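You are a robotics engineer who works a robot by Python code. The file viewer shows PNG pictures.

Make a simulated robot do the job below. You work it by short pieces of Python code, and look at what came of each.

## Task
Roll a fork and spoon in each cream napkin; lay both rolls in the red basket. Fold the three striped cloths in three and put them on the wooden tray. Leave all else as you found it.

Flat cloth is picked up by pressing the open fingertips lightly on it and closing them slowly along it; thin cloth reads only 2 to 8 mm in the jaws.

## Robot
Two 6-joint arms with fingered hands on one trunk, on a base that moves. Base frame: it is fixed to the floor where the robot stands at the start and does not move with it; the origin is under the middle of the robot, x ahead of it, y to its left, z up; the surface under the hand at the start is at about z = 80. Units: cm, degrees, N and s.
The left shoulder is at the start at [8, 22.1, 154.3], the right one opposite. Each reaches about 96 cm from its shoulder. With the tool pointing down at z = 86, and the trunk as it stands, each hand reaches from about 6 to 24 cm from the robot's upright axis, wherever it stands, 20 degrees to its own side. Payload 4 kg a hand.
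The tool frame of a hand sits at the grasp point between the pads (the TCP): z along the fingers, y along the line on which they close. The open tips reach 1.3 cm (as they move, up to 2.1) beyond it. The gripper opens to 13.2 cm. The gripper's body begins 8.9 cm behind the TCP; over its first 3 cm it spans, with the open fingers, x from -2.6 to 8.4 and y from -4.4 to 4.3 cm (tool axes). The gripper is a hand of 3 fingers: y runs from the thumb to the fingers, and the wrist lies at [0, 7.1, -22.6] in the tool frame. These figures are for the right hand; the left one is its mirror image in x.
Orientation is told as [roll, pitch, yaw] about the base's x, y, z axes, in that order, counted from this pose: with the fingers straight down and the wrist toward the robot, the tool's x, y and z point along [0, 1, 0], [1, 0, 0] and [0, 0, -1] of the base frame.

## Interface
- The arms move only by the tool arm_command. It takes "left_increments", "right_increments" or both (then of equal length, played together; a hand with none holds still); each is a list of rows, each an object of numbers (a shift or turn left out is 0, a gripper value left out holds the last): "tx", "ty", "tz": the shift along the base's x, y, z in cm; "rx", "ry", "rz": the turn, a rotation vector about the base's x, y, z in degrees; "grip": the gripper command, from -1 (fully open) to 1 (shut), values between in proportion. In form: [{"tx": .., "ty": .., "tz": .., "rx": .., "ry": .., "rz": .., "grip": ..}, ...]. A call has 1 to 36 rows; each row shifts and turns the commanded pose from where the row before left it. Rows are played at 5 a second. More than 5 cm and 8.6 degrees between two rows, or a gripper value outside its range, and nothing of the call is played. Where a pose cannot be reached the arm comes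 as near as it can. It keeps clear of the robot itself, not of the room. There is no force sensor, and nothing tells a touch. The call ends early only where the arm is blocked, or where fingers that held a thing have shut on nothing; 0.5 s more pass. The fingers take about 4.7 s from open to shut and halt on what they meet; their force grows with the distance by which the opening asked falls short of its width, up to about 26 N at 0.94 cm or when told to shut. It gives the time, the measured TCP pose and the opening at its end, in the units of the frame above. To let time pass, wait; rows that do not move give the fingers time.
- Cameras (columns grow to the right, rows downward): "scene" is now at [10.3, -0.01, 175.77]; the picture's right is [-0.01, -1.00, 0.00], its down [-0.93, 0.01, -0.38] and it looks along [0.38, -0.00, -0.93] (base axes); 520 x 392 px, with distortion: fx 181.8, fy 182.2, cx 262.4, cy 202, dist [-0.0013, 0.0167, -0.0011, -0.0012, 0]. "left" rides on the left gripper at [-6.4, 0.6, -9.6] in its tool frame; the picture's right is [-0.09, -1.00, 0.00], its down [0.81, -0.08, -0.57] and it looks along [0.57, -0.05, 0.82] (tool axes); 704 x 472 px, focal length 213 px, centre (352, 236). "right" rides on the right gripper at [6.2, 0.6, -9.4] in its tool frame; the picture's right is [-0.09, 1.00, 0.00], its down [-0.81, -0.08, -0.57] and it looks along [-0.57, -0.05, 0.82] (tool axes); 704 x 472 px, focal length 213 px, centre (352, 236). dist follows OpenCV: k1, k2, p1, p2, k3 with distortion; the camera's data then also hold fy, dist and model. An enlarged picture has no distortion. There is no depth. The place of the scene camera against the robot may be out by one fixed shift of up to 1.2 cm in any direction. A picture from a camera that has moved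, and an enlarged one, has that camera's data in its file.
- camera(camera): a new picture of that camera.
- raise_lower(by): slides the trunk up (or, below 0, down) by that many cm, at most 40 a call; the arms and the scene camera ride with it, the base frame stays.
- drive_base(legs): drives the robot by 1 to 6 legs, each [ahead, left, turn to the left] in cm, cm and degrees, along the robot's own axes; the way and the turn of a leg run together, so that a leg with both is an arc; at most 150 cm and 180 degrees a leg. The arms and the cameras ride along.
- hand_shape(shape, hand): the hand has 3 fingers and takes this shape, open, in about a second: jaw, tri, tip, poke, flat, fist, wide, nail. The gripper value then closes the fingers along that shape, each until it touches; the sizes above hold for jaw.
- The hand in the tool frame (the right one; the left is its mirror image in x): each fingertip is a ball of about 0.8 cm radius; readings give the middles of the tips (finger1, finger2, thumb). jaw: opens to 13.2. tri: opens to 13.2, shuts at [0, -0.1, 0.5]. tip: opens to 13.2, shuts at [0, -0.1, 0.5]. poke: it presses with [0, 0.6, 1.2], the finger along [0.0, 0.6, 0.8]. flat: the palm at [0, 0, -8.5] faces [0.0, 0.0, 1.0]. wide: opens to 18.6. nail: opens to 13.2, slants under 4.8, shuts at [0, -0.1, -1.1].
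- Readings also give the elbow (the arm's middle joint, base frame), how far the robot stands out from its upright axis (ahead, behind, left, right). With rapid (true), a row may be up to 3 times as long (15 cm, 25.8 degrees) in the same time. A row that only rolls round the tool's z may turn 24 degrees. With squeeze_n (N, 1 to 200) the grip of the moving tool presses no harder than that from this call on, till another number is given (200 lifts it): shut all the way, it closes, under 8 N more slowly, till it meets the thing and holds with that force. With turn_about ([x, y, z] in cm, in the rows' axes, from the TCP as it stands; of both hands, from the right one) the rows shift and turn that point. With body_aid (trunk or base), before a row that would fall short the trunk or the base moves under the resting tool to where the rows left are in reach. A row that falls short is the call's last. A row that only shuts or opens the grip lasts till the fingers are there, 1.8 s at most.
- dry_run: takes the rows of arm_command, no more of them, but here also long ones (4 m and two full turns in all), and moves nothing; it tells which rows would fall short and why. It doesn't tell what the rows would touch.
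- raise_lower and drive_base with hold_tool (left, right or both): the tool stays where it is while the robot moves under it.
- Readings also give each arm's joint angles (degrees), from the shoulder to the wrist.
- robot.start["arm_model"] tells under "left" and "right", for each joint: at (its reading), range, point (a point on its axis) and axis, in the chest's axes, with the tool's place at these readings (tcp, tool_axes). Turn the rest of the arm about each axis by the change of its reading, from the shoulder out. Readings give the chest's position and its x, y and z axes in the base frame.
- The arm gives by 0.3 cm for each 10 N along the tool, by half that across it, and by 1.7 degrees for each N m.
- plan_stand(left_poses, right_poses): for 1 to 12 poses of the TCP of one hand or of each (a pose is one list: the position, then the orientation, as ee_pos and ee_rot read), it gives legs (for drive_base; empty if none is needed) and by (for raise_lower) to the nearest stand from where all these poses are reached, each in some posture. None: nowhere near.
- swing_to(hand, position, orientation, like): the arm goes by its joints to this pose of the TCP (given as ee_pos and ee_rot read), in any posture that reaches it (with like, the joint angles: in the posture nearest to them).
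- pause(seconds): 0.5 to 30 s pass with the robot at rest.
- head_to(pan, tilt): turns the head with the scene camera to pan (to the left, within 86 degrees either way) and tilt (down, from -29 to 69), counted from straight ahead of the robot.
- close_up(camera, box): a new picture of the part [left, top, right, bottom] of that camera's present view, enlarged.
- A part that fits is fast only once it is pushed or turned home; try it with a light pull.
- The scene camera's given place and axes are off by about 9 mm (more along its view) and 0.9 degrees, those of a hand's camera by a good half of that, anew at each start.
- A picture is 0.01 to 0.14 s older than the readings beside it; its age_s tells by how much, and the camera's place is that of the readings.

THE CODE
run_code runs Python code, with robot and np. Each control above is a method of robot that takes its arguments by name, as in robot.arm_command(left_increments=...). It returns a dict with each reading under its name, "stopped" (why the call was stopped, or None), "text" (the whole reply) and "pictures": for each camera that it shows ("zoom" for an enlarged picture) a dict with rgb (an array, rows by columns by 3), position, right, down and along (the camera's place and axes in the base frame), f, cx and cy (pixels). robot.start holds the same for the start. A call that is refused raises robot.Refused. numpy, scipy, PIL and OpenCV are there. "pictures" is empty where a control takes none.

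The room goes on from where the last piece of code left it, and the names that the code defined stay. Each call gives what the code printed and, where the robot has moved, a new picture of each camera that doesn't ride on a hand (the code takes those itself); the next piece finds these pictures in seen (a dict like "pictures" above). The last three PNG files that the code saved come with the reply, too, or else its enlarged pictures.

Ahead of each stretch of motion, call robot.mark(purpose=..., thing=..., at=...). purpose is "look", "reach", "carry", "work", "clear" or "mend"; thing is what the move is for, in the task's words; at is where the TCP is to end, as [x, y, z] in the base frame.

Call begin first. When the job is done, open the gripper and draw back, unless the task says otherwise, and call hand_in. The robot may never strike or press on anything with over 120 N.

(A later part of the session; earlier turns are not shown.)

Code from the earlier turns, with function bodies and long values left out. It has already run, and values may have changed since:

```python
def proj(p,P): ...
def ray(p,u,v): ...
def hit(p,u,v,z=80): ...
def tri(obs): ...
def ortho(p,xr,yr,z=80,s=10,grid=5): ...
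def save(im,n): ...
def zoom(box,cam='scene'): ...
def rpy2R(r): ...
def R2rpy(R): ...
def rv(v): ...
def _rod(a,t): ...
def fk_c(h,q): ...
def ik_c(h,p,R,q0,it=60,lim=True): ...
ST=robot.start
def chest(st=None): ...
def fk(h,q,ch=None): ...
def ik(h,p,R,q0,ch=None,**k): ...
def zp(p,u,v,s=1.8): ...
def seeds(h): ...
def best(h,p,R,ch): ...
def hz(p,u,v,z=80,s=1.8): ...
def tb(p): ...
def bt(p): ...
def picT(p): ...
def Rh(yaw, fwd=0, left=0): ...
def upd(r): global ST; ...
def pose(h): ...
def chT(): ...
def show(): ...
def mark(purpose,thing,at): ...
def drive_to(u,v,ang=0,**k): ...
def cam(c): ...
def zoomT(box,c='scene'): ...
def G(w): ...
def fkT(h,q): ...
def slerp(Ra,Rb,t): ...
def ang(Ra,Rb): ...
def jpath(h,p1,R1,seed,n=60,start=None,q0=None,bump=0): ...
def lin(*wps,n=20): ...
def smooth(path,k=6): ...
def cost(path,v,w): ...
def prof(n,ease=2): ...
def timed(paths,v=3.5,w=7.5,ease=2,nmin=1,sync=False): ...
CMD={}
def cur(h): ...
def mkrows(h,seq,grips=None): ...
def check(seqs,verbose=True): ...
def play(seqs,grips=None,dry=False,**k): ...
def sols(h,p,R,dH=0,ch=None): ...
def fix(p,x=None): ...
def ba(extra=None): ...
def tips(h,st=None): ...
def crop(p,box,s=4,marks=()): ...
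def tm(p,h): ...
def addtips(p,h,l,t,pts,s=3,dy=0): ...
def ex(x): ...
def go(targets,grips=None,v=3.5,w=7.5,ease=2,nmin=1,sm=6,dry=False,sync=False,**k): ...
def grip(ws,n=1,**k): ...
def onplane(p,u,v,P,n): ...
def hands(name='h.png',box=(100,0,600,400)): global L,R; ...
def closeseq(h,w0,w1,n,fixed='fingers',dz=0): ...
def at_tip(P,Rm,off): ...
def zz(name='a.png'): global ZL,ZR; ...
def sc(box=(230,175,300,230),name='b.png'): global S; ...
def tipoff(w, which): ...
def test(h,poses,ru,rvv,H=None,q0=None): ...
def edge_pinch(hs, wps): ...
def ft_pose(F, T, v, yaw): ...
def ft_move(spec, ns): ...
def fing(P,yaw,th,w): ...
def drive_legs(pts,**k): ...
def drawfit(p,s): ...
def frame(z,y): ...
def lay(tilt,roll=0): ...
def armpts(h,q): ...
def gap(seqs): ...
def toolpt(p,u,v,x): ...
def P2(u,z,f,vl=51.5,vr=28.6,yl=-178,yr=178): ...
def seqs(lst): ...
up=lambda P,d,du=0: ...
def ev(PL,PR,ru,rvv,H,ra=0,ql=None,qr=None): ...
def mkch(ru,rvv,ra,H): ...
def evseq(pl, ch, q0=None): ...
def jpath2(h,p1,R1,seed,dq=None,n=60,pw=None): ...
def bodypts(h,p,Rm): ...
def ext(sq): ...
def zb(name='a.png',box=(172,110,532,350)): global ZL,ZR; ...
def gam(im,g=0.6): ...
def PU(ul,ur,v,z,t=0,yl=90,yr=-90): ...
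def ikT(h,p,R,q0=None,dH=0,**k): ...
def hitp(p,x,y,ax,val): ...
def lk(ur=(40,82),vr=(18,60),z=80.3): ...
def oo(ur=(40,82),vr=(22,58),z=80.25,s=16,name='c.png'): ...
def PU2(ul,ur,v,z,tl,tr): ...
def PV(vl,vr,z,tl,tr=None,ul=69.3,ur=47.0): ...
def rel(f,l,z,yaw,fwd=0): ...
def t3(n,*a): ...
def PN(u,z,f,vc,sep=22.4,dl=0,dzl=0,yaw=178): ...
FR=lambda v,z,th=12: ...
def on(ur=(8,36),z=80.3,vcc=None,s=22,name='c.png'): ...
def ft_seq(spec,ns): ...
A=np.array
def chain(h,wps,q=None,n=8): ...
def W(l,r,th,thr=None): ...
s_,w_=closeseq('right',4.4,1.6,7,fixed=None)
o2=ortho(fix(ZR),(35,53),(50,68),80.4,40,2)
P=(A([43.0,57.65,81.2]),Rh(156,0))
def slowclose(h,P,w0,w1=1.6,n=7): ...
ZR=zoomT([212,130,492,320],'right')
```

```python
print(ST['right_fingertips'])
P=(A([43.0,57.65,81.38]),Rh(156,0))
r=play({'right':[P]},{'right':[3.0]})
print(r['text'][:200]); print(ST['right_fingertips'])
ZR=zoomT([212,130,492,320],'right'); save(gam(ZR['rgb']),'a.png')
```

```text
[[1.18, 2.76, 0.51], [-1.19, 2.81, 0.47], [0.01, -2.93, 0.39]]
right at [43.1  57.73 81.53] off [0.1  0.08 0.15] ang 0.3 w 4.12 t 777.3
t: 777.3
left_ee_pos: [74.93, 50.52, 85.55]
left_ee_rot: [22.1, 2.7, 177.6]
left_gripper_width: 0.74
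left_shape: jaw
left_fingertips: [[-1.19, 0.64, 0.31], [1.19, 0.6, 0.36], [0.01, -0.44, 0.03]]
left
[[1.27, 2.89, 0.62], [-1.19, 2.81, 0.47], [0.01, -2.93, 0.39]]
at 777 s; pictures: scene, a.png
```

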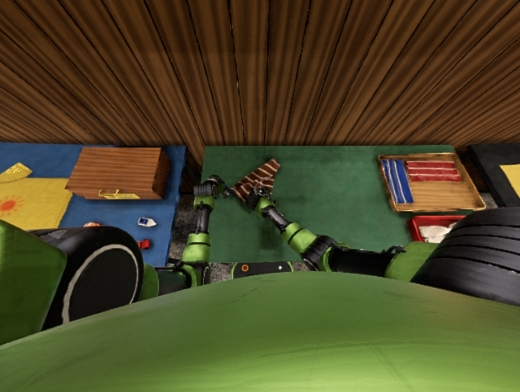

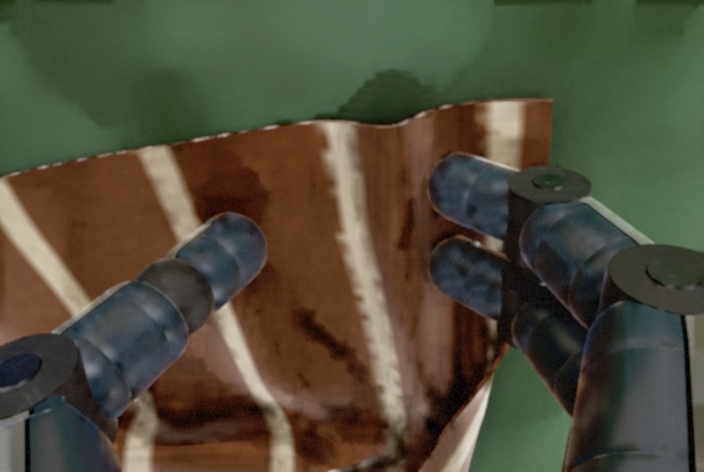

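```python
P=(A([43.05,57.7,81.46]),Rh(156,0))
r=play({'right':[P]*2},{'right':[0,0]})
print(ST['right_fingertips'], ST['right_gripper_width'])
ZR=zoomT([212,130,492,320],'right'); save(gam(ZR['rgb']),'a.png')
```

```text
right at [43.1  57.73 81.53] off [0.05 0.03 0.07] ang 0.2 w 4.12 t 777.8
[[1.23, 2.77, 0.4], [-1.19, 2.81, 0.47], [0.01, -2.93, 0.39]] 4.12
at 778 s; pictures: scene, a.png
```

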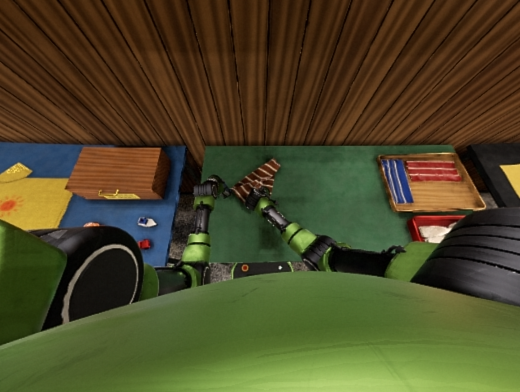

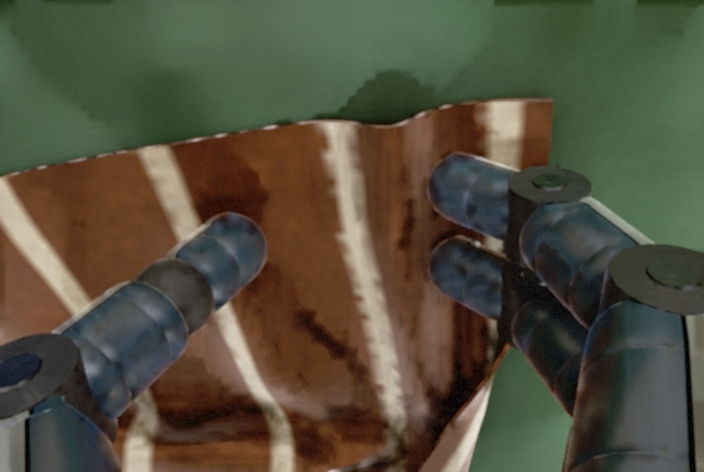

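```python
P=(A([43.05,57.7,81.4]),Rh(156,0))
r=play({'right':[P]},{'right':[4.7]})
r=play({'right':[P]},{'right':[2.0]})
print(ST['right_fingertips'], ST['right_gripper_width'])
ZR=zoomT([212,130,492,320],'right'); save(gam(ZR['rgb']),'a.png')
```

```text
right at [43.08 57.72 81.48] off [0.03 0.02 0.08] ang 0.3 w 4.85 t 778.9
STOPPED: stopped in row 1 (right hand): the held thing left the tool; the commanded pose is now the measured one
t: 780.8
left_ee_pos: [74.95, 50.49, 85.55]
left_ee_rot: [22.1, 2.7, 177.6]
left_gripper_width: 0.74
left_shape: jaw
left_fingertips: [[-1.19, 0.64, 0.31], [1.19, 0.6, 0.36], [0.01, -0.44, 0.03]]
left_joint angles: [3.2, -5.5, 0.0, 84.7, 8.4, -32.2, -160.6]
left_elbow: [36.1, 70.2, 116.4]
right_ee_pos: [62.02, 36.66, 81.52]
right_ee_rot: [-0.2, 0.2, 133.4]
right_gripper_width: 2.14
right_shape: ja
[[1.13, 1.86, 0.57], [-1.13, 1.92, 0.48], [-0.02, -1.96, 0.41]] 2.14
at 781 s; pictures: scene, a.png
```

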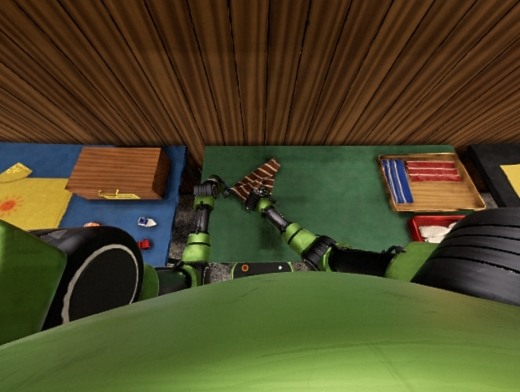

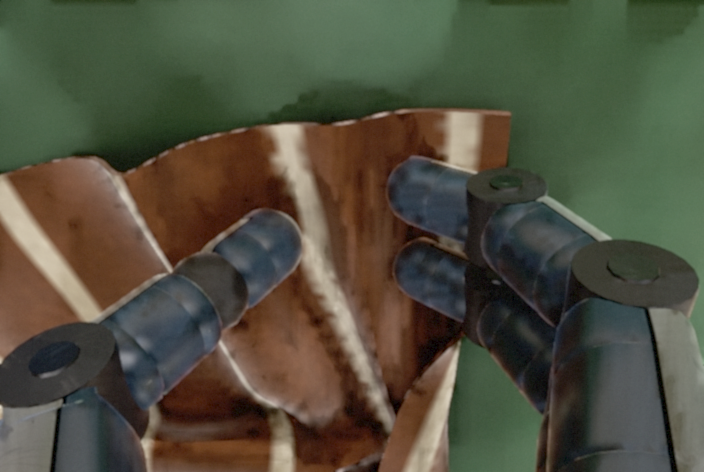

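```python
R0=Rh(156,0)
Rk=R0@rv([-2.2,0,0]); 
if (Rk@A([0,-3,0.4]))[2]>(Rk@A([0,3,0.4]))[2]: Rk=R0@rv([2.2,0,0])
print((Rk@A([0,-3,0.4]))[2],(Rk@A([0,3,0.5]))[2])
P=(A([43.05,57.65,81.52]),R0)
play({'right':[P]},{'right':[4.5]})
P=(A([43.05,57.65,81.33]),Rk)
play({'right':[P]})
print(tips('right'))
ZR=zoomT([212,130,492,320],'right'); save(gam(ZR['rgb']),'a.png')
o2=ortho(fix(ZR),(35,53),(50,68),80.4,40,2); save(gam(o2,0.75),'b.png')
```

```text
-0.5148685938268084 -0.38446803094275084
right at [43.03 57.65 81.49] off [-0.02  0.   -0.03] ang 0.2 w 5.29 t 781.7
STOPPED: stopped in row 1 (right hand): the held thing left the tool; the commanded pose is now the measured one
t: 782.9
left_ee_pos: [74.95, 50.5, 85.55]
left_ee_rot: [22.1, 2.7, 177.6]
left_gripper_width: 0.74
left_shape: jaw
left_fingertips: [[-1.19, 0.64, 0.31], [1.19, 0.6, 0.36], [0.01, -0.44, 0.03]]
left_joint angles: [3.2, -5.5, 0.0, 84.6, 8.4, -32.2, -160.6]
left_elbow: [36.1, 70.2, 116.4]
right_ee_pos: [62.03, 36.59, 81.55]
right_ee_rot: [-0.2, -2.0, 133.4]
right_gripper_width: 4.69
right_shape: ja
[[39.80054956 57.87989543 81.13372881]
 [40.88664602 59.90301935 81.22572925]
 [46.10738717 56.42963894 81.12627869]]
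at 783 s; pictures: scene, a.png, b.png
```

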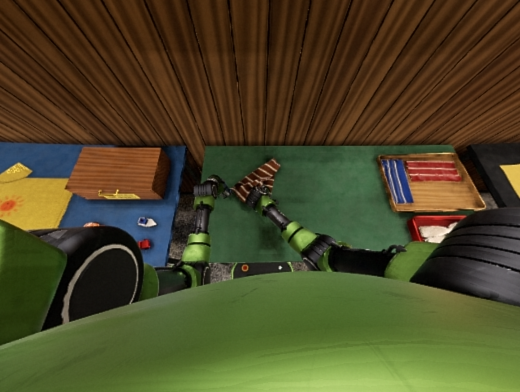

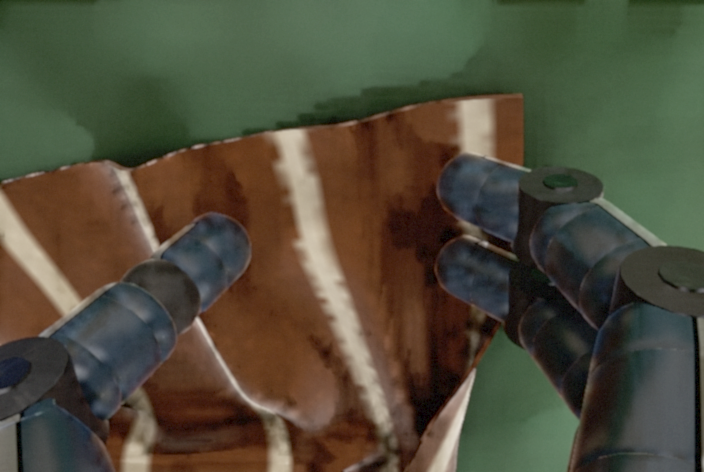

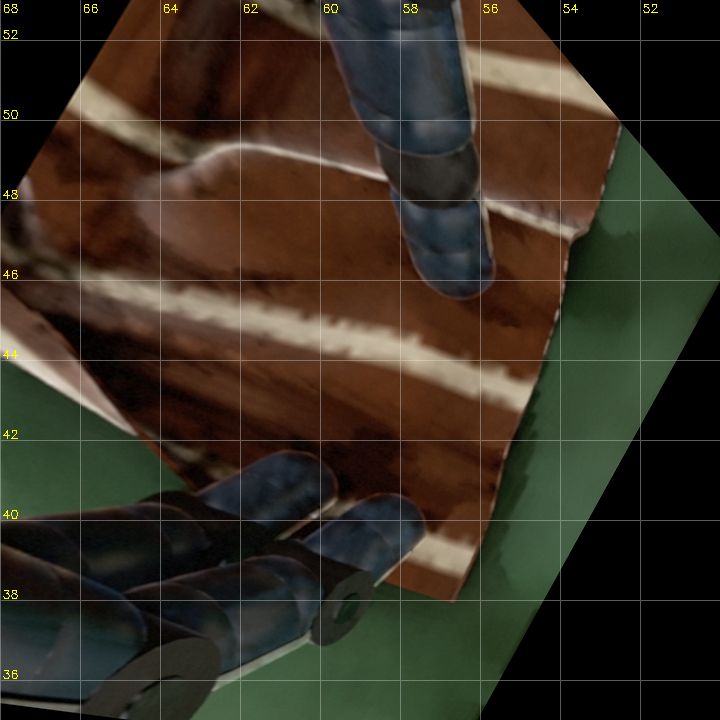

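```python
P=(A([43.1,57.65,81.3]),Rk)
r=play({'right':[P]})
if r.get('stopped'): play({'right':[P]})
r=play({'right':[P]},{'right':[1.9]})
print(tips('right'), ST['right_gripper_width'])
ZR=zoomT([212,130,492,320],'right'); save(gam(ZR['rgb']),'a.png')
```

```text
right at [43.19 57.69 81.55] off [0.09 0.04 0.25] ang 0.4 w 4.55 t 783.7
right at [43.11 57.66 81.26] off [ 0.01  0.01 -0.04] ang 0.1 w 1.22 t 785.0
[[41.93266035 56.94633929 80.9311915 ]
 [42.83513711 59.13869419 81.10386377]
 [43.74544301 57.24775047 81.27986088]] 1.22
at 785 s; pictures: scene, a.png
```

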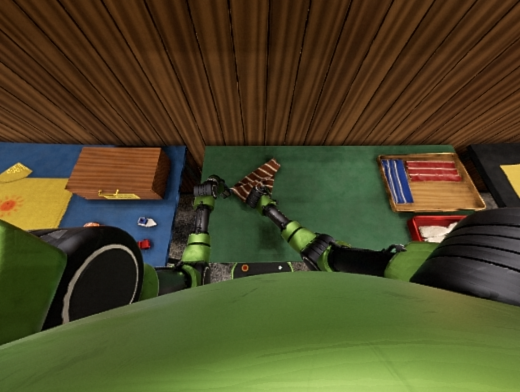

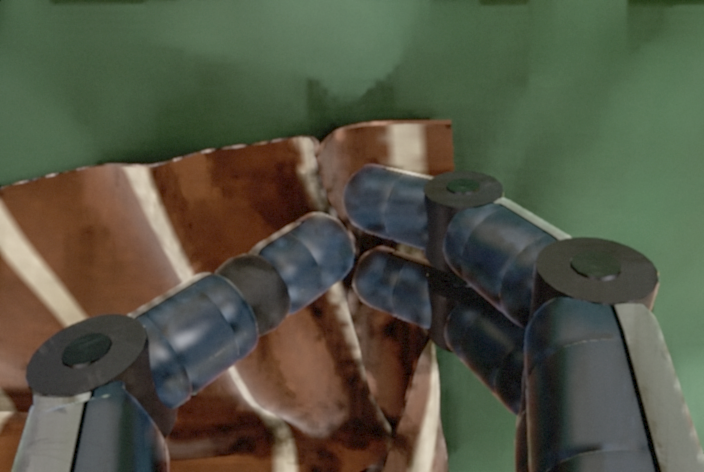

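```python
r=play({'right':[P]*2},{'right':[0,0]})
print(ST['right_fingertips'], ST['right_gripper_width'], ST['left_fingertips'])
ZR=zoomT([282,160,422,270],'right'); save(gam(ZR['rgb']),'a.png')
```

```text
right at [43.21 57.7  81.52] off [0.11 0.05 0.22] ang 0.2 w 2.0 t 791.3
[[1.2, 1.68, 0.47], [-1.18, 1.78, 0.54], [0.02, -1.87, 0.36]] 2.0 [[-1.19, 0.64, 0.31], [1.19, 0.6, 0.36], [0.01, -0.44, 0.03]]
at 791 s; pictures: scene, a.png
```

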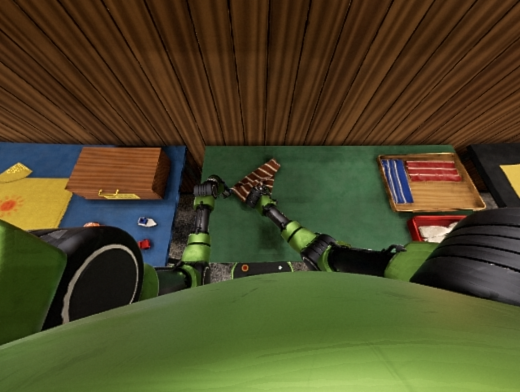

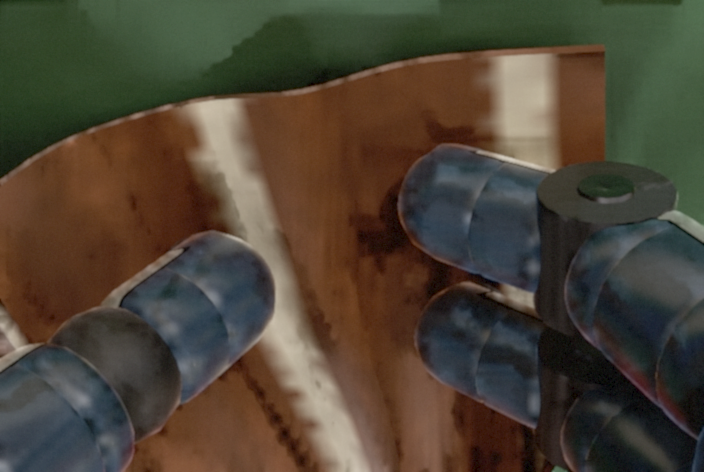

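```python
P=(A([43.3,57.55,83.0]),Rk)
r=play({'right':[P]*2},{'right':[2.6,4.7]})
if r.get('stopped'): play({'right':[P]},{'right':[4.7]})
print(ST['right_gripper_width'],tips('right'))
ZR=zoomT([182,90,522,320],'right'); save(gam(ZR['rgb']),'a.png')
o2=ortho(fix(ZR),(35,53),(50,68),80.4,40,2); save(gam(o2,0.75),'b.png')
```

```text
right at [43.28 57.58 82.93] off [-0.02  0.03 -0.07] ang 0.1 w 4.62 t 792.2
4.62 [[39.83979766 57.68592392 82.54762864]
 [40.87380429 59.95124735 82.48647302]
 [46.17503787 56.31139416 82.3927112 ]]
at 792 s; pictures: scene, a.png, b.png
```

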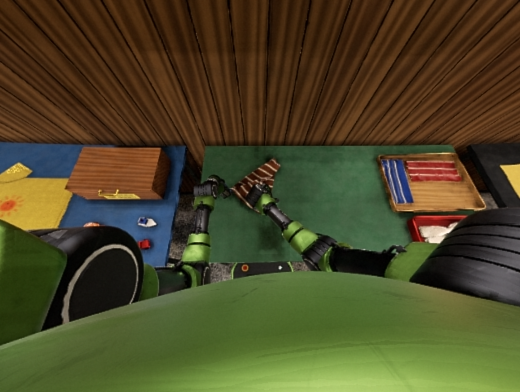

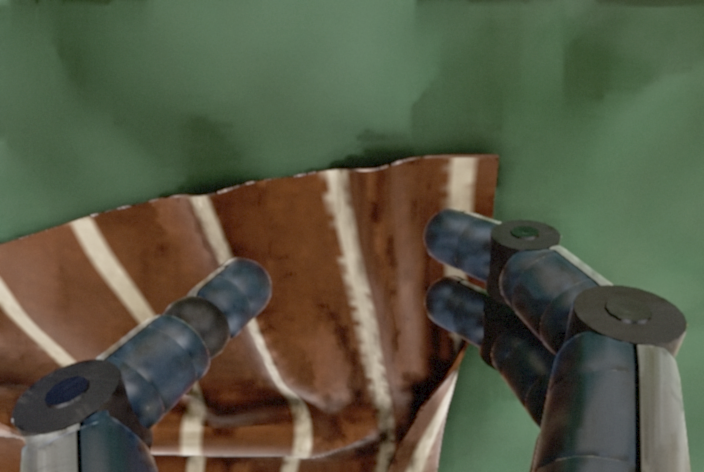

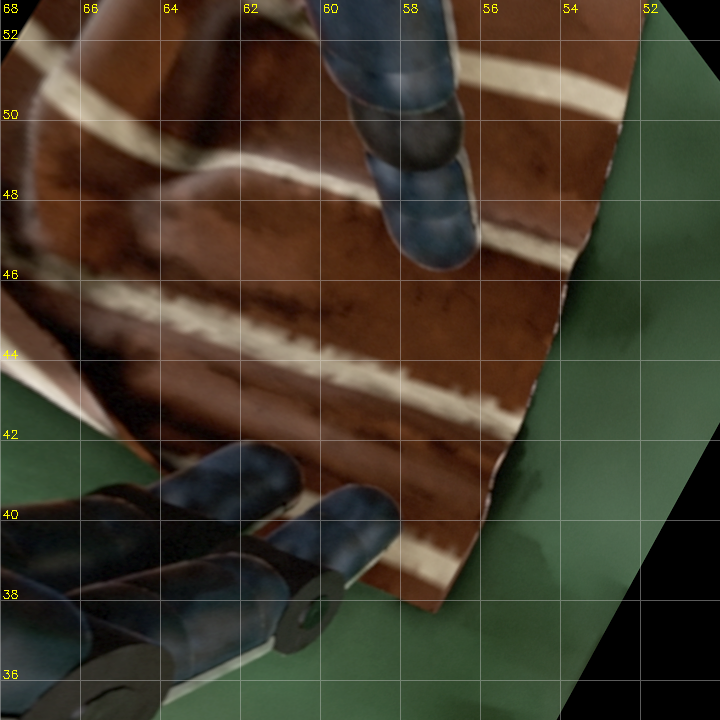

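```python
P=(A([43.0,57.6,81.33]),Rk)
r=play({'right':[(A([43.1,57.6,82.0]),Rk),P]})
if r.get('stopped'): play({'right':[P]})
print(tips('right'))
r=play({'right':[P]*2},{'right':[0,0]})
print(ST['right_fingertips'], ST['right_gripper_width'])
ZR=zoomT([252,140,452,290],'right'); save(gam(ZR['rgb']),'a.png')
```

```text
right at [43.08 57.65 81.5 ] off [0.08 0.05 0.17] ang 0.2 w 4.67 t 793.1
[[39.63968819 57.75363494 81.10423645]
 [40.67407633 60.01889971 81.04752047]
 [45.97539251 56.37870643 80.97376643]]
right at [43.07 57.71 81.52] off [0.07 0.11 0.19] ang 0.3 w 0.0 t 795.9
[[1.2, 0.34, 0.47], [-1.18, 0.34, 0.55], [-0.01, -1.15, 0.43]] 0.0
at 796 s; pictures: scene, a.png
```

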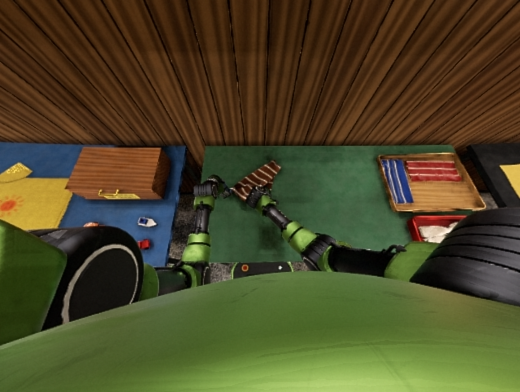

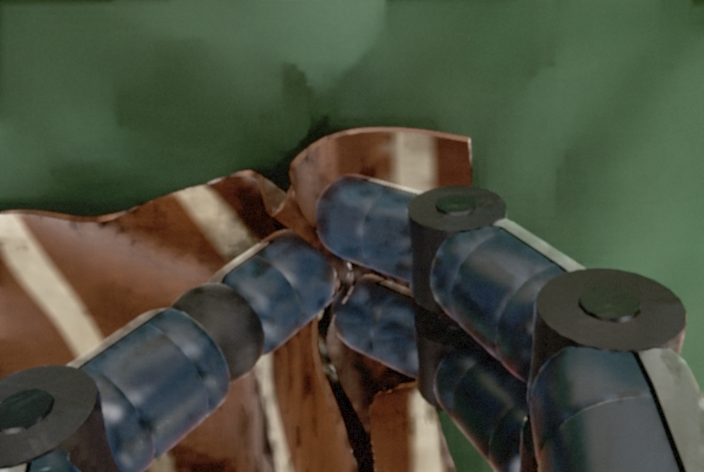

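```python
ZR=zoomT([302,185,402,255],'right'); save(gam(ZR['rgb']),'a.png')
sc((215,140,315,215),'c.png')
ZL=zoomT([150,180,550,470],'left'); save(gam(ZL['rgb']),'b.png')
```

```text
at 796 s; pictures: a.png, c.png, b.png
```

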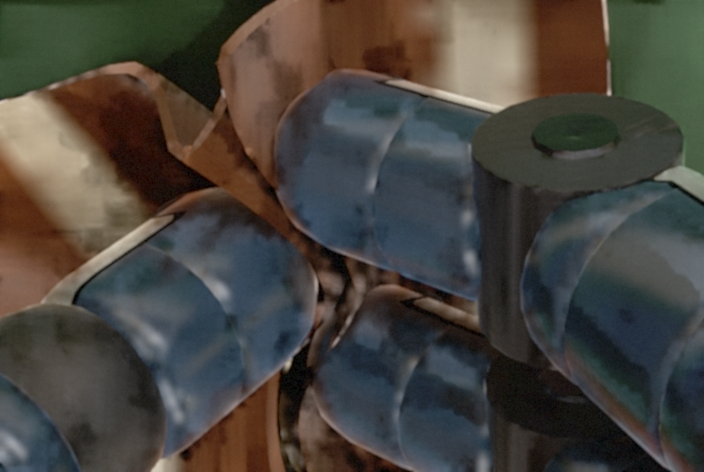

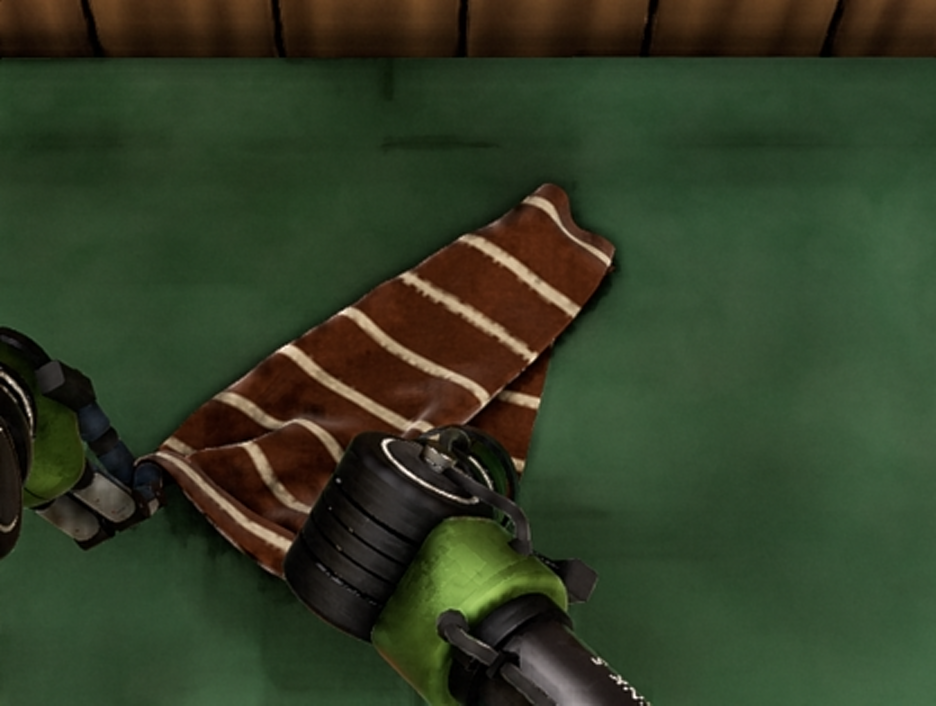

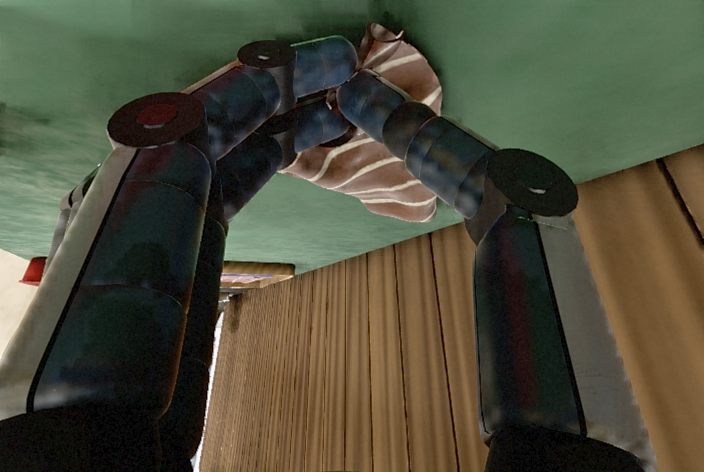

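```python
P=(A([43.0,57.6,81.5]),Rk)
r=play({'right':[P]},{'right':[4.5]})
mark('mend','brown striped cloth',[47.6,55.8,81.25])
r=go({'right':[(A([44,57.2,84]),Rk),(A([47.6,55.8,84]),Rh(160,0)@rv([-1.2,0,0]) if (Rh(160,0)@rv([-1.2,0,0])@A([0,-3,0]))[2]<0 else Rh(160,0)@rv([1.2,0,0]))]},v=2.5)
print(ST['right_gripper_width'],tips('right'))
ZR=zoomT([152,90,552,358],'right'); save(gam(ZR['rgb']),'a.png')
o2=ortho(fix(ZR),(35,57),(48,70),80.4,36,2); save(gam(o2,0.75),'b.png')
```

```text
right at [42.96 57.67 81.5 ] off [-0.04  0.07  0.  ] ang 0.1 w 4.37 t 796.8
right at [47.57 55.79 83.94] off [-0.03 -0.01 -0.06] ang 0.3 w 4.42 t 798.4
4.42 [[44.26652984 55.75771973 83.51280698]
 [45.09287978 57.94731027 83.57791491]
 [50.56252311 54.76543963 83.34682816]]
at 798 s; pictures: scene, a.png, b.png
```

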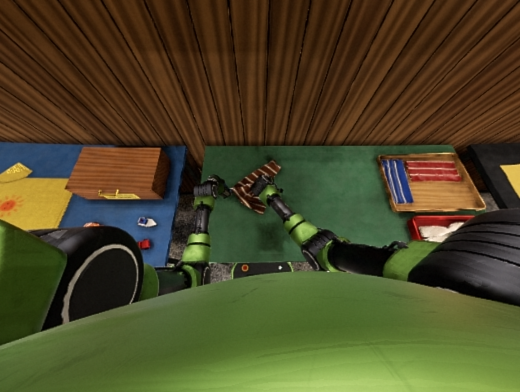

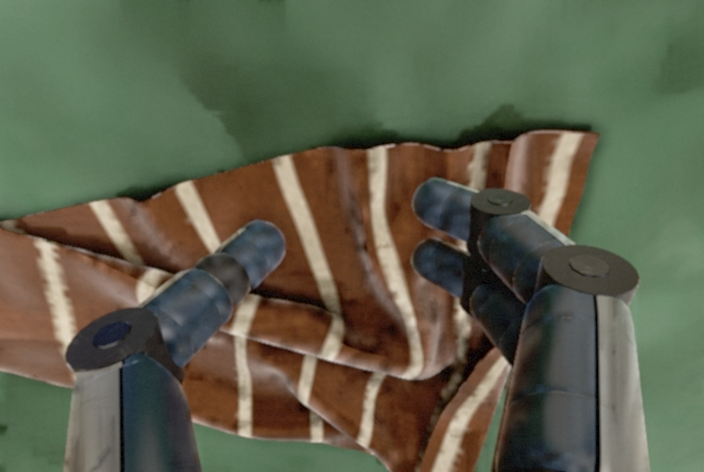

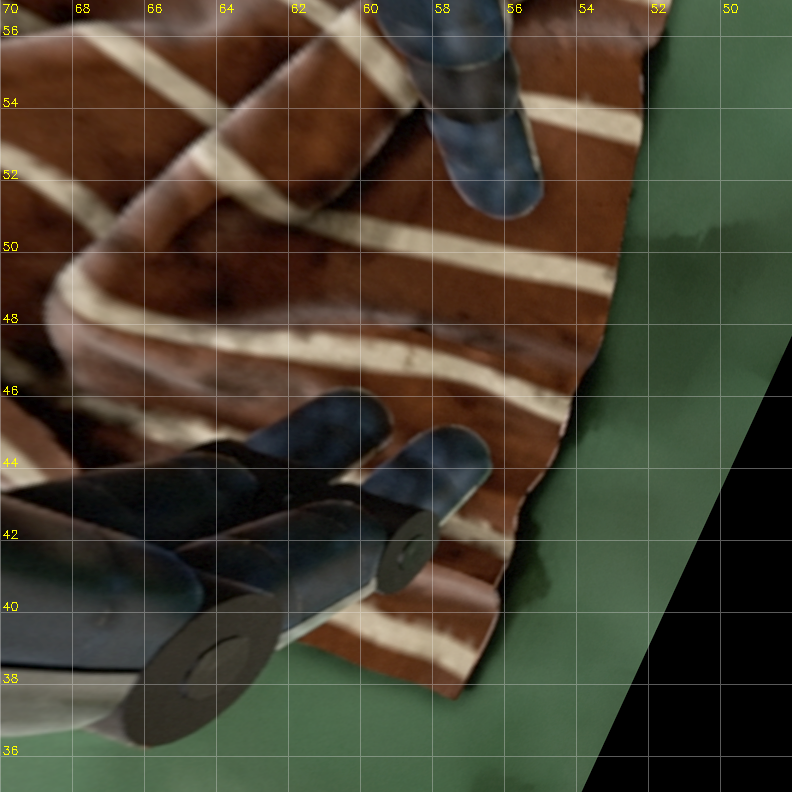

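```python
def lev(yaw,a=1.2):
    R_=Rh(yaw,0)@rv([a,0,0])
    return R_ if (R_@A([0,-3,0]))[2]<0 else Rh(yaw,0)@rv([-a,0,0])
P=(A([47.3,56.5,81.3]),lev(168))
go({'right':[(A([47.3,56.5,83]),lev(167)),P]},v=1.2)
ws=list(np.linspace(4.4,1.6,8)[1:])
r=play({'right':[P]*4},{'right':ws[:4]})
ZR=zoomT([212,130,492,320],'right'); save(gam(ZR['rgb']),'a.png'); print(tips('right'))
```

```text
right at [47.37 56.51 81.51] off [0.07 0.01 0.21] ang 0.2 w 4.44 t 799.8
right at [47.32 56.53 81.37] off [0.02 0.03 0.07] ang 0.4 w 2.19 t 802.5
[[45.43574791 55.79434988 80.99799705]
 [45.82549813 58.05290142 81.06233771]
 [48.8901635  56.15470268 81.10780965]]
at 802 s; pictures: scene, a.png
```

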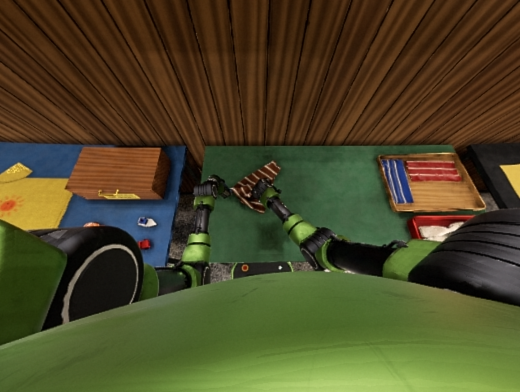

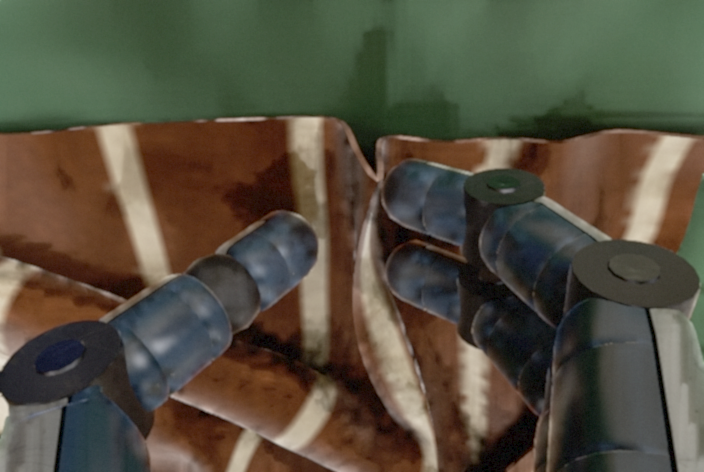

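```python
r=play({'right':[P]*2},{'right':[0,0]})
print(ST['right_fingertips'], ST['right_gripper_width'])
ZR=zoomT([212,130,492,320],'right'); save(gam(ZR['rgb']),'a.png')
```

```text
right at [47.29 56.51 81.22] off [-0.01  0.01 -0.08] ang 0.4 w 0.99 t 803.7
[[1.24, 0.79, 0.19], [-1.13, 0.74, 0.29], [0.03, -0.4, -0.12]] 0.99
at 804 s; pictures: scene, a.png
```

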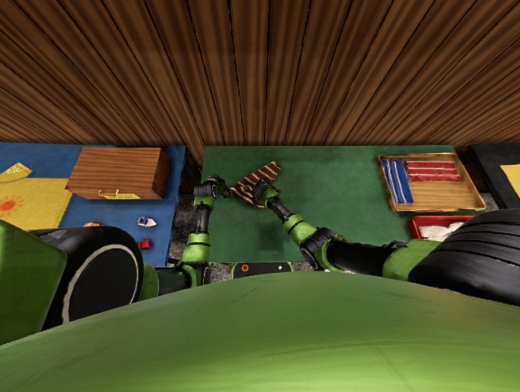

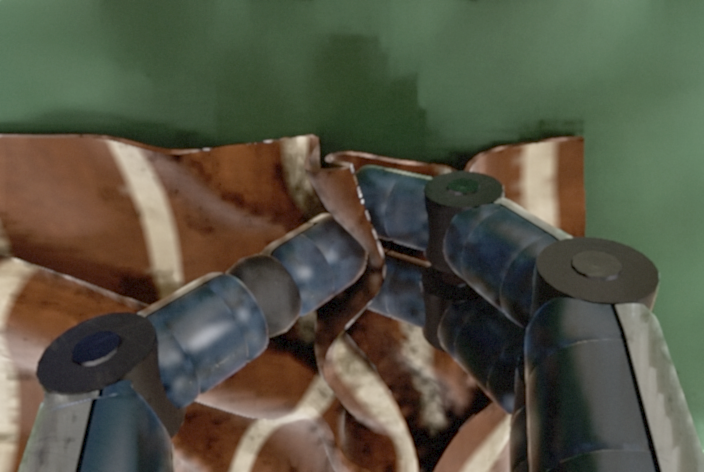

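```python
Lw=[(A([50,75,94]),Rh(-165,12,-14)),(A([54,71.5,110]),Rh(-172,22,-4)),(A([58,69,124]),Rh(-175,27))]
Rw=[(A([48.3,55.5,89]),Rh(170,5)),(A([53.5,51,103.5]),Rh(174,18)),(A([58,48.2,117]),Rh(176,27))]
sq=go({'left':Lw,'right':Rw},dry=True,v=2.6,sync=True); print(gap(sq), [round(float(np.linalg.norm(a[0]-b[0])),1) for a,b in zip(sq['left'],sq['right'])])
mark('carry','brown striped cloth',[58,48.2,117])
play(sq)
sc((200,95,330,215),'a.png'); hands('b.png',box=(100,0,700,472))
```

```text
left n 18 err 0.01 margin 8.2 jump 5.2 [ -16.   12.    0.  126.  -19.  -73. -164.] zmin 86.4
right n 18 err 0.01 margin 16.4 jump 6.0 [ -21.    7.    0.  118.  -25.  -63. -156.] zmin 82.1
19.2 [19.7, 19.8, 20.0, 20.1, 20.3, 20.5, 20.7, 20.9, 21.1, 21.3, 21.4, 21.6, 21.6, 21.7, 21.8, 21.9, 21.9, 21.9]
left at [ 57.97  68.95 124.01] off [-0.03 -0.05  0.01] ang 0.1 w 0.71 t 807.9
right at [ 57.97  48.14 116.93] off [-0.03 -0.06 -0.07] ang 0.1 w 0.87 t 807.9
at 808 s; pictures: scene, a.png, b.png
```

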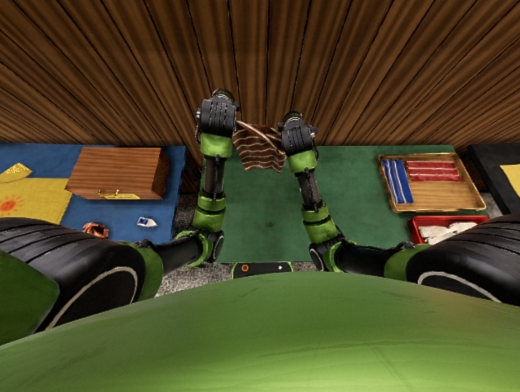

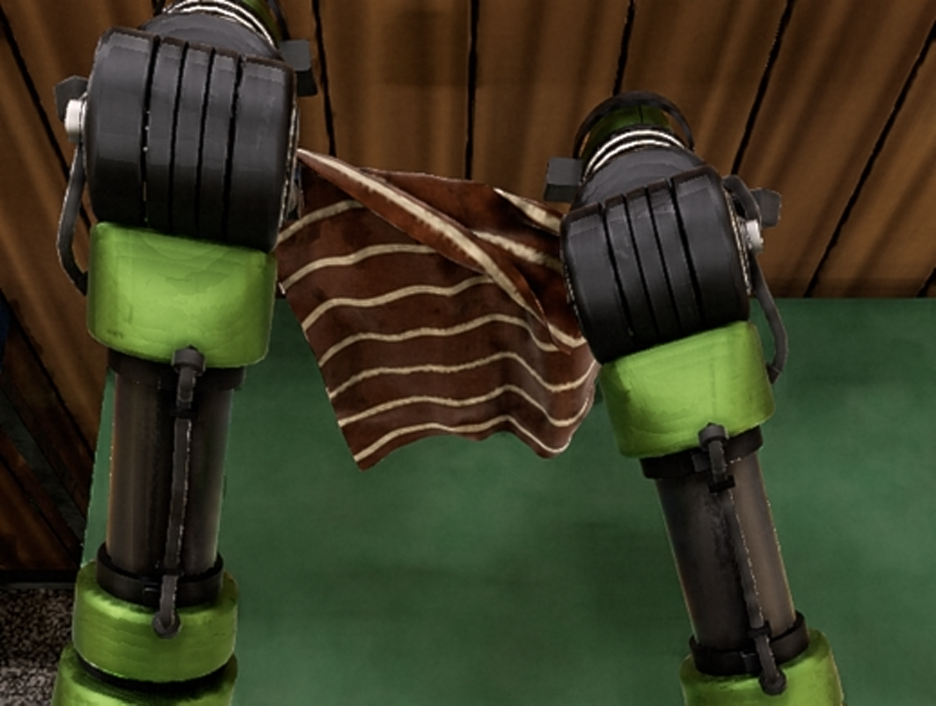

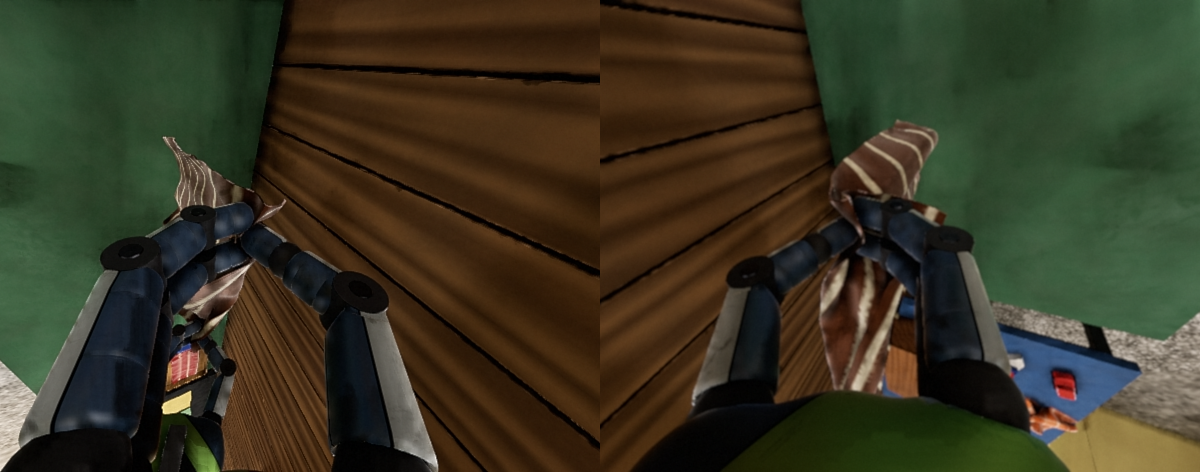

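```python
mark('carry','brown striped cloth',[33.8,12.6,117])
drive_to(-26,21); CMD.clear(); show()
vc=21.5
def P2(l,r,fl,fr=None,sep=20.8):
    return (A([l[0],vc+sep/2,l[1]]),Rh(-178,fl)),(A([r[0],vc-sep/2,r[1]]),Rh(178,fl if fr is None else fr))
Ws=[P2((50,124),(50,117),32),P2((60,120.5),(60,113.5),35),P2((55,115),(55.7,108),35),P2((36,94),(40,88.5),30),P2((27,85.7),(33.2,83.6),27),P2((22.5,82.6),(29.5,82.6),25)]
sq=go({'left':[w[0] for w in Ws],'right':[w[1] for w in Ws]},dry=True,v=2.8,sync=True); print(gap(sq), [round(float(np.linalg.norm(a[0]-b[0])),1) for a,b in zip(sq['left'],sq['right'])])
sc((200,95,330,225),'a.png')
```

```text
left [ 33.89  32.95 124.04] [   2.5   26.9 -175.1] w 0.71 jaw q [-16.6, 11.2, 0.0, 127.0, -19.0, -73.4, -163.9]
right [ 33.71  12.14 116.95] [ -1.9  27.  175. ] w 0.87 jaw q [-21.8, 6.1, 0.0, 119.4, -25.8, -62.9, -155.6]
robot [-26.38  21.41] -0.3 H 154.05 t 811.6
left n 31 err 0.02 margin 7.4 jump 7.3 [-25. -10.   0.  78. -78. -24. -90.] zmin 82.6
right n 31 err 0.01 margin 13.1 jump 8.4 [-21.   1.   0.  67. -78. -21. -92.] zmin 82.6
20.4 [22.0, 22.0, 22.0, 22.0, 22.0, 22.0, 21.9, 21.9, 21.9, 21.9, 21.9, 22.0, 21.9, 21.9, 21.9, 21.9, 21.9, 21.8, 21.8, 21.8, 21.8, 21.8, 21.8, 21.8, 21.8, 21.7, 21.8, 21.8, 21.8, 21.9, 21.9]
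at 812 s; pictures: scene, a.png
```

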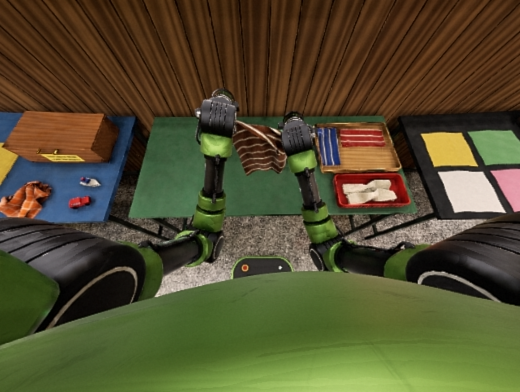

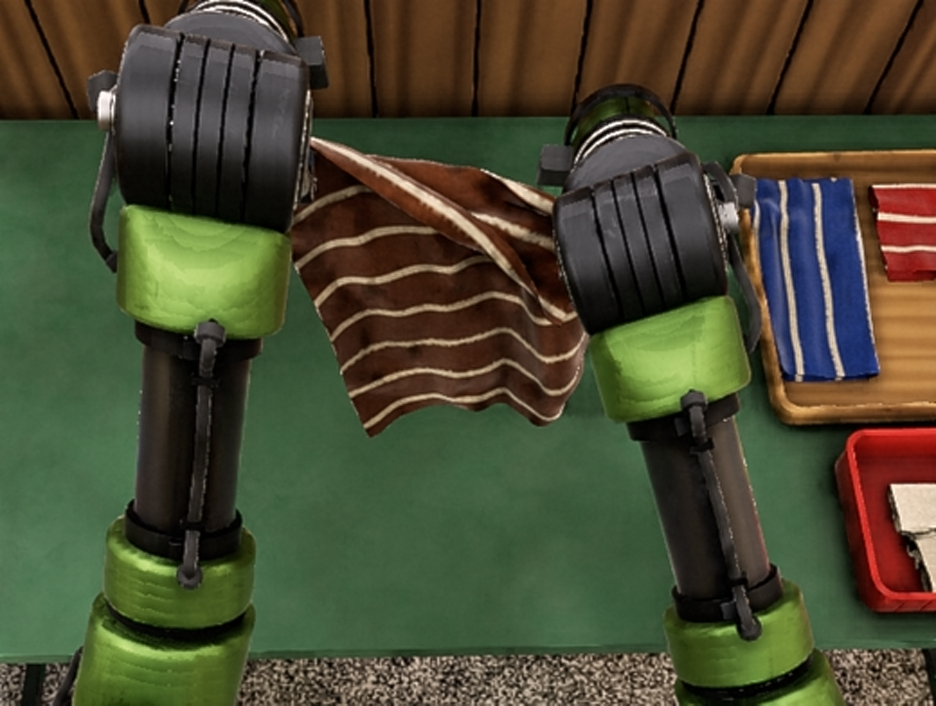

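```python
mark('work','brown striped cloth',[29.5,11.1,82.6])
play(sq)
sc((222,130,302,215),'a.png'); o=ortho(fix(S),(14,66),(0,44),80.4,17,5); save(gam(o,0.75),'b.png'); hands('c.png',box=(100,0,700,472))
```

```text
left at [22.55 31.98 82.59] off [ 0.05  0.08 -0.01] ang 0.2 w 0.69 t 818.7
right at [29.56 11.2  82.58] off [ 0.06  0.1  -0.02] ang 0.3 w 0.87 t 818.7
at 819 s; pictures: scene, a.png, b.png, c.png
```

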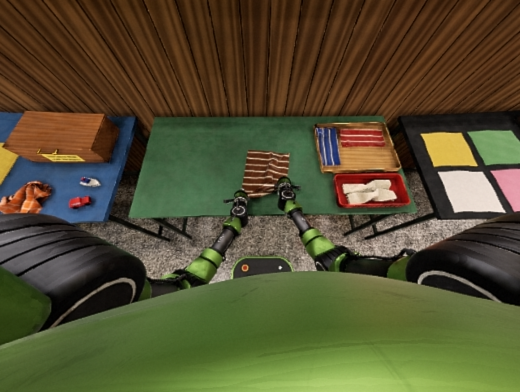

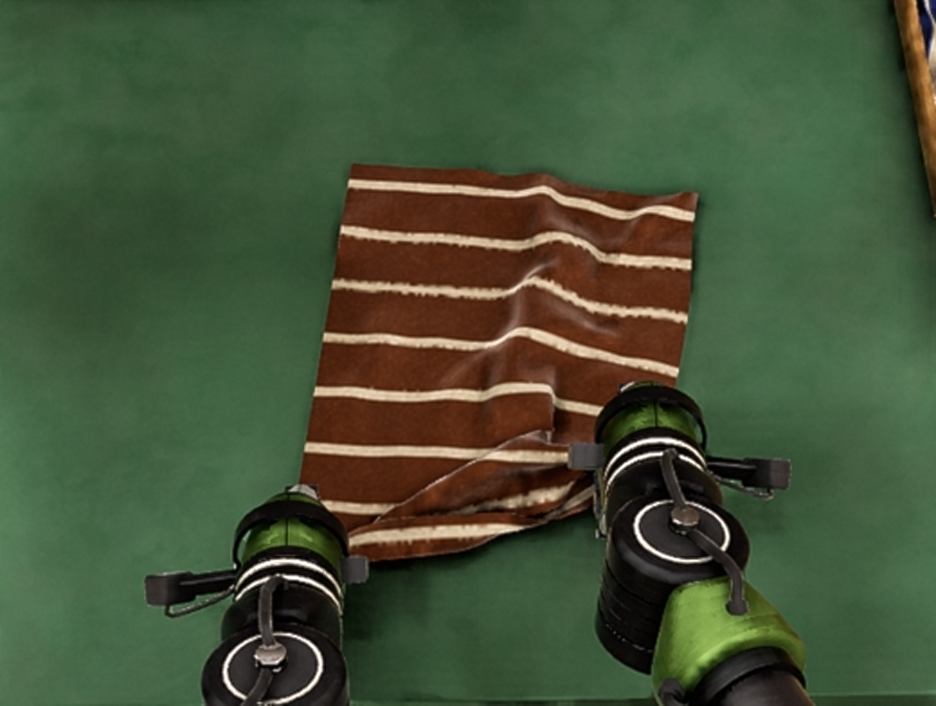

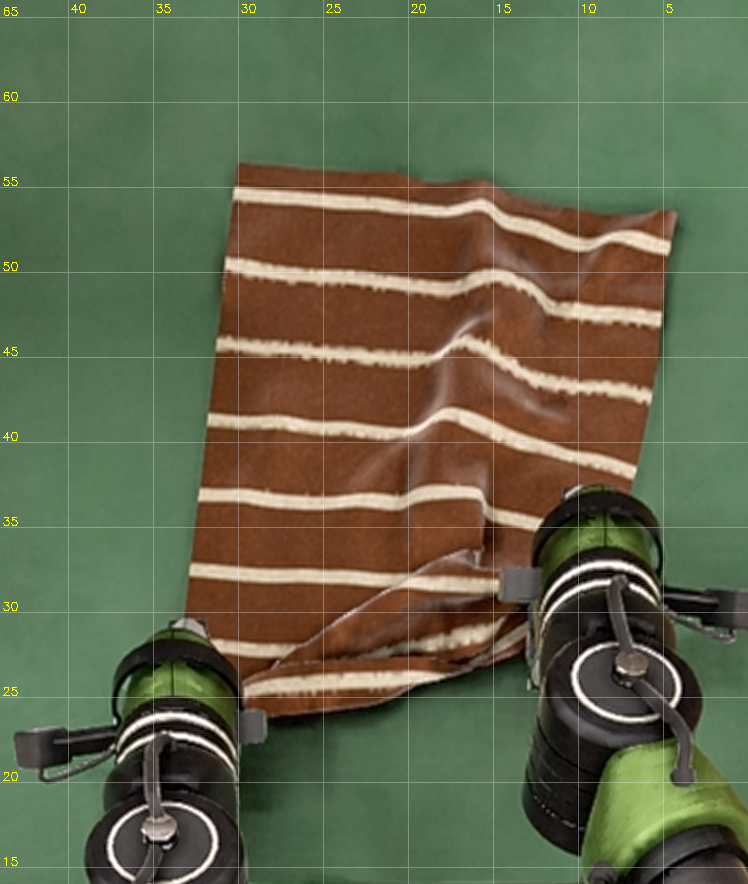

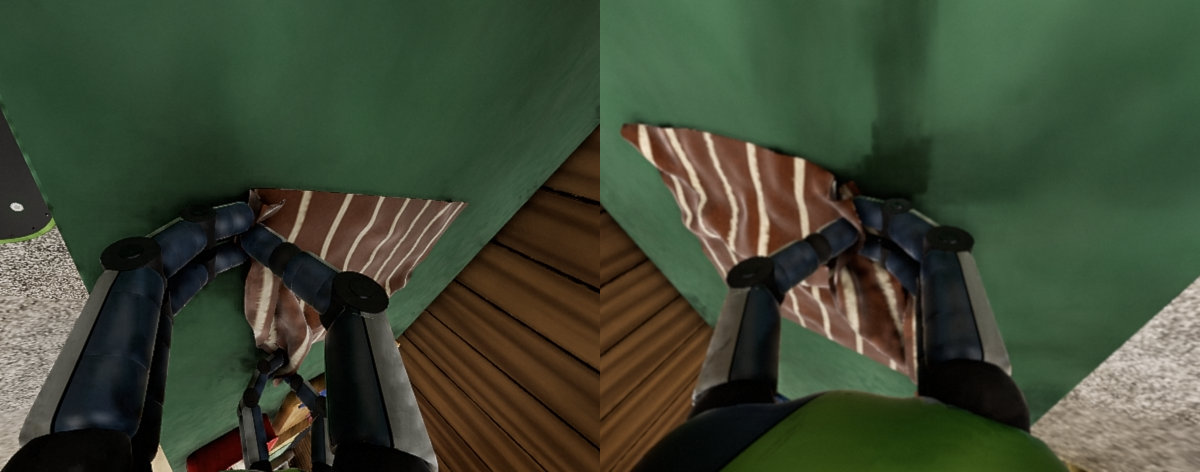

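```python
mark('clear','brown striped cloth',[22,33,87])
play({'left':[cur('left')]},{'left':[3.2]})
mark('reach','brown striped cloth',[28.5,31,81.25])
go({'left':[(A([21.8,32.5,86]),Rh(-178,20)),(A([25.5,32.5,88]),Rh(-182,6))]},{'left':4.4},v=2.5)
sc((222,130,302,215),'a.png'); 
ZL=zoomT([152,90,552,358],'left'); save(gam(ZL['rgb']),'c.png')
o=ortho(fix(zoomT([100,60,620,410],'left')),(14,44),(10,40),80.4,26,2); save(gam(o,0.75),'b.png')
```

```text
left at [22.52 31.99 82.59] off [ 0.02  0.09 -0.01] ang 0.2 w 3.1 t 819.8
left at [25.47 32.47 88.04] off [-0.03 -0.03  0.04] ang 0.3 w 4.3 t 821.4
at 821 s; pictures: scene, a.png, c.png, b.png
```

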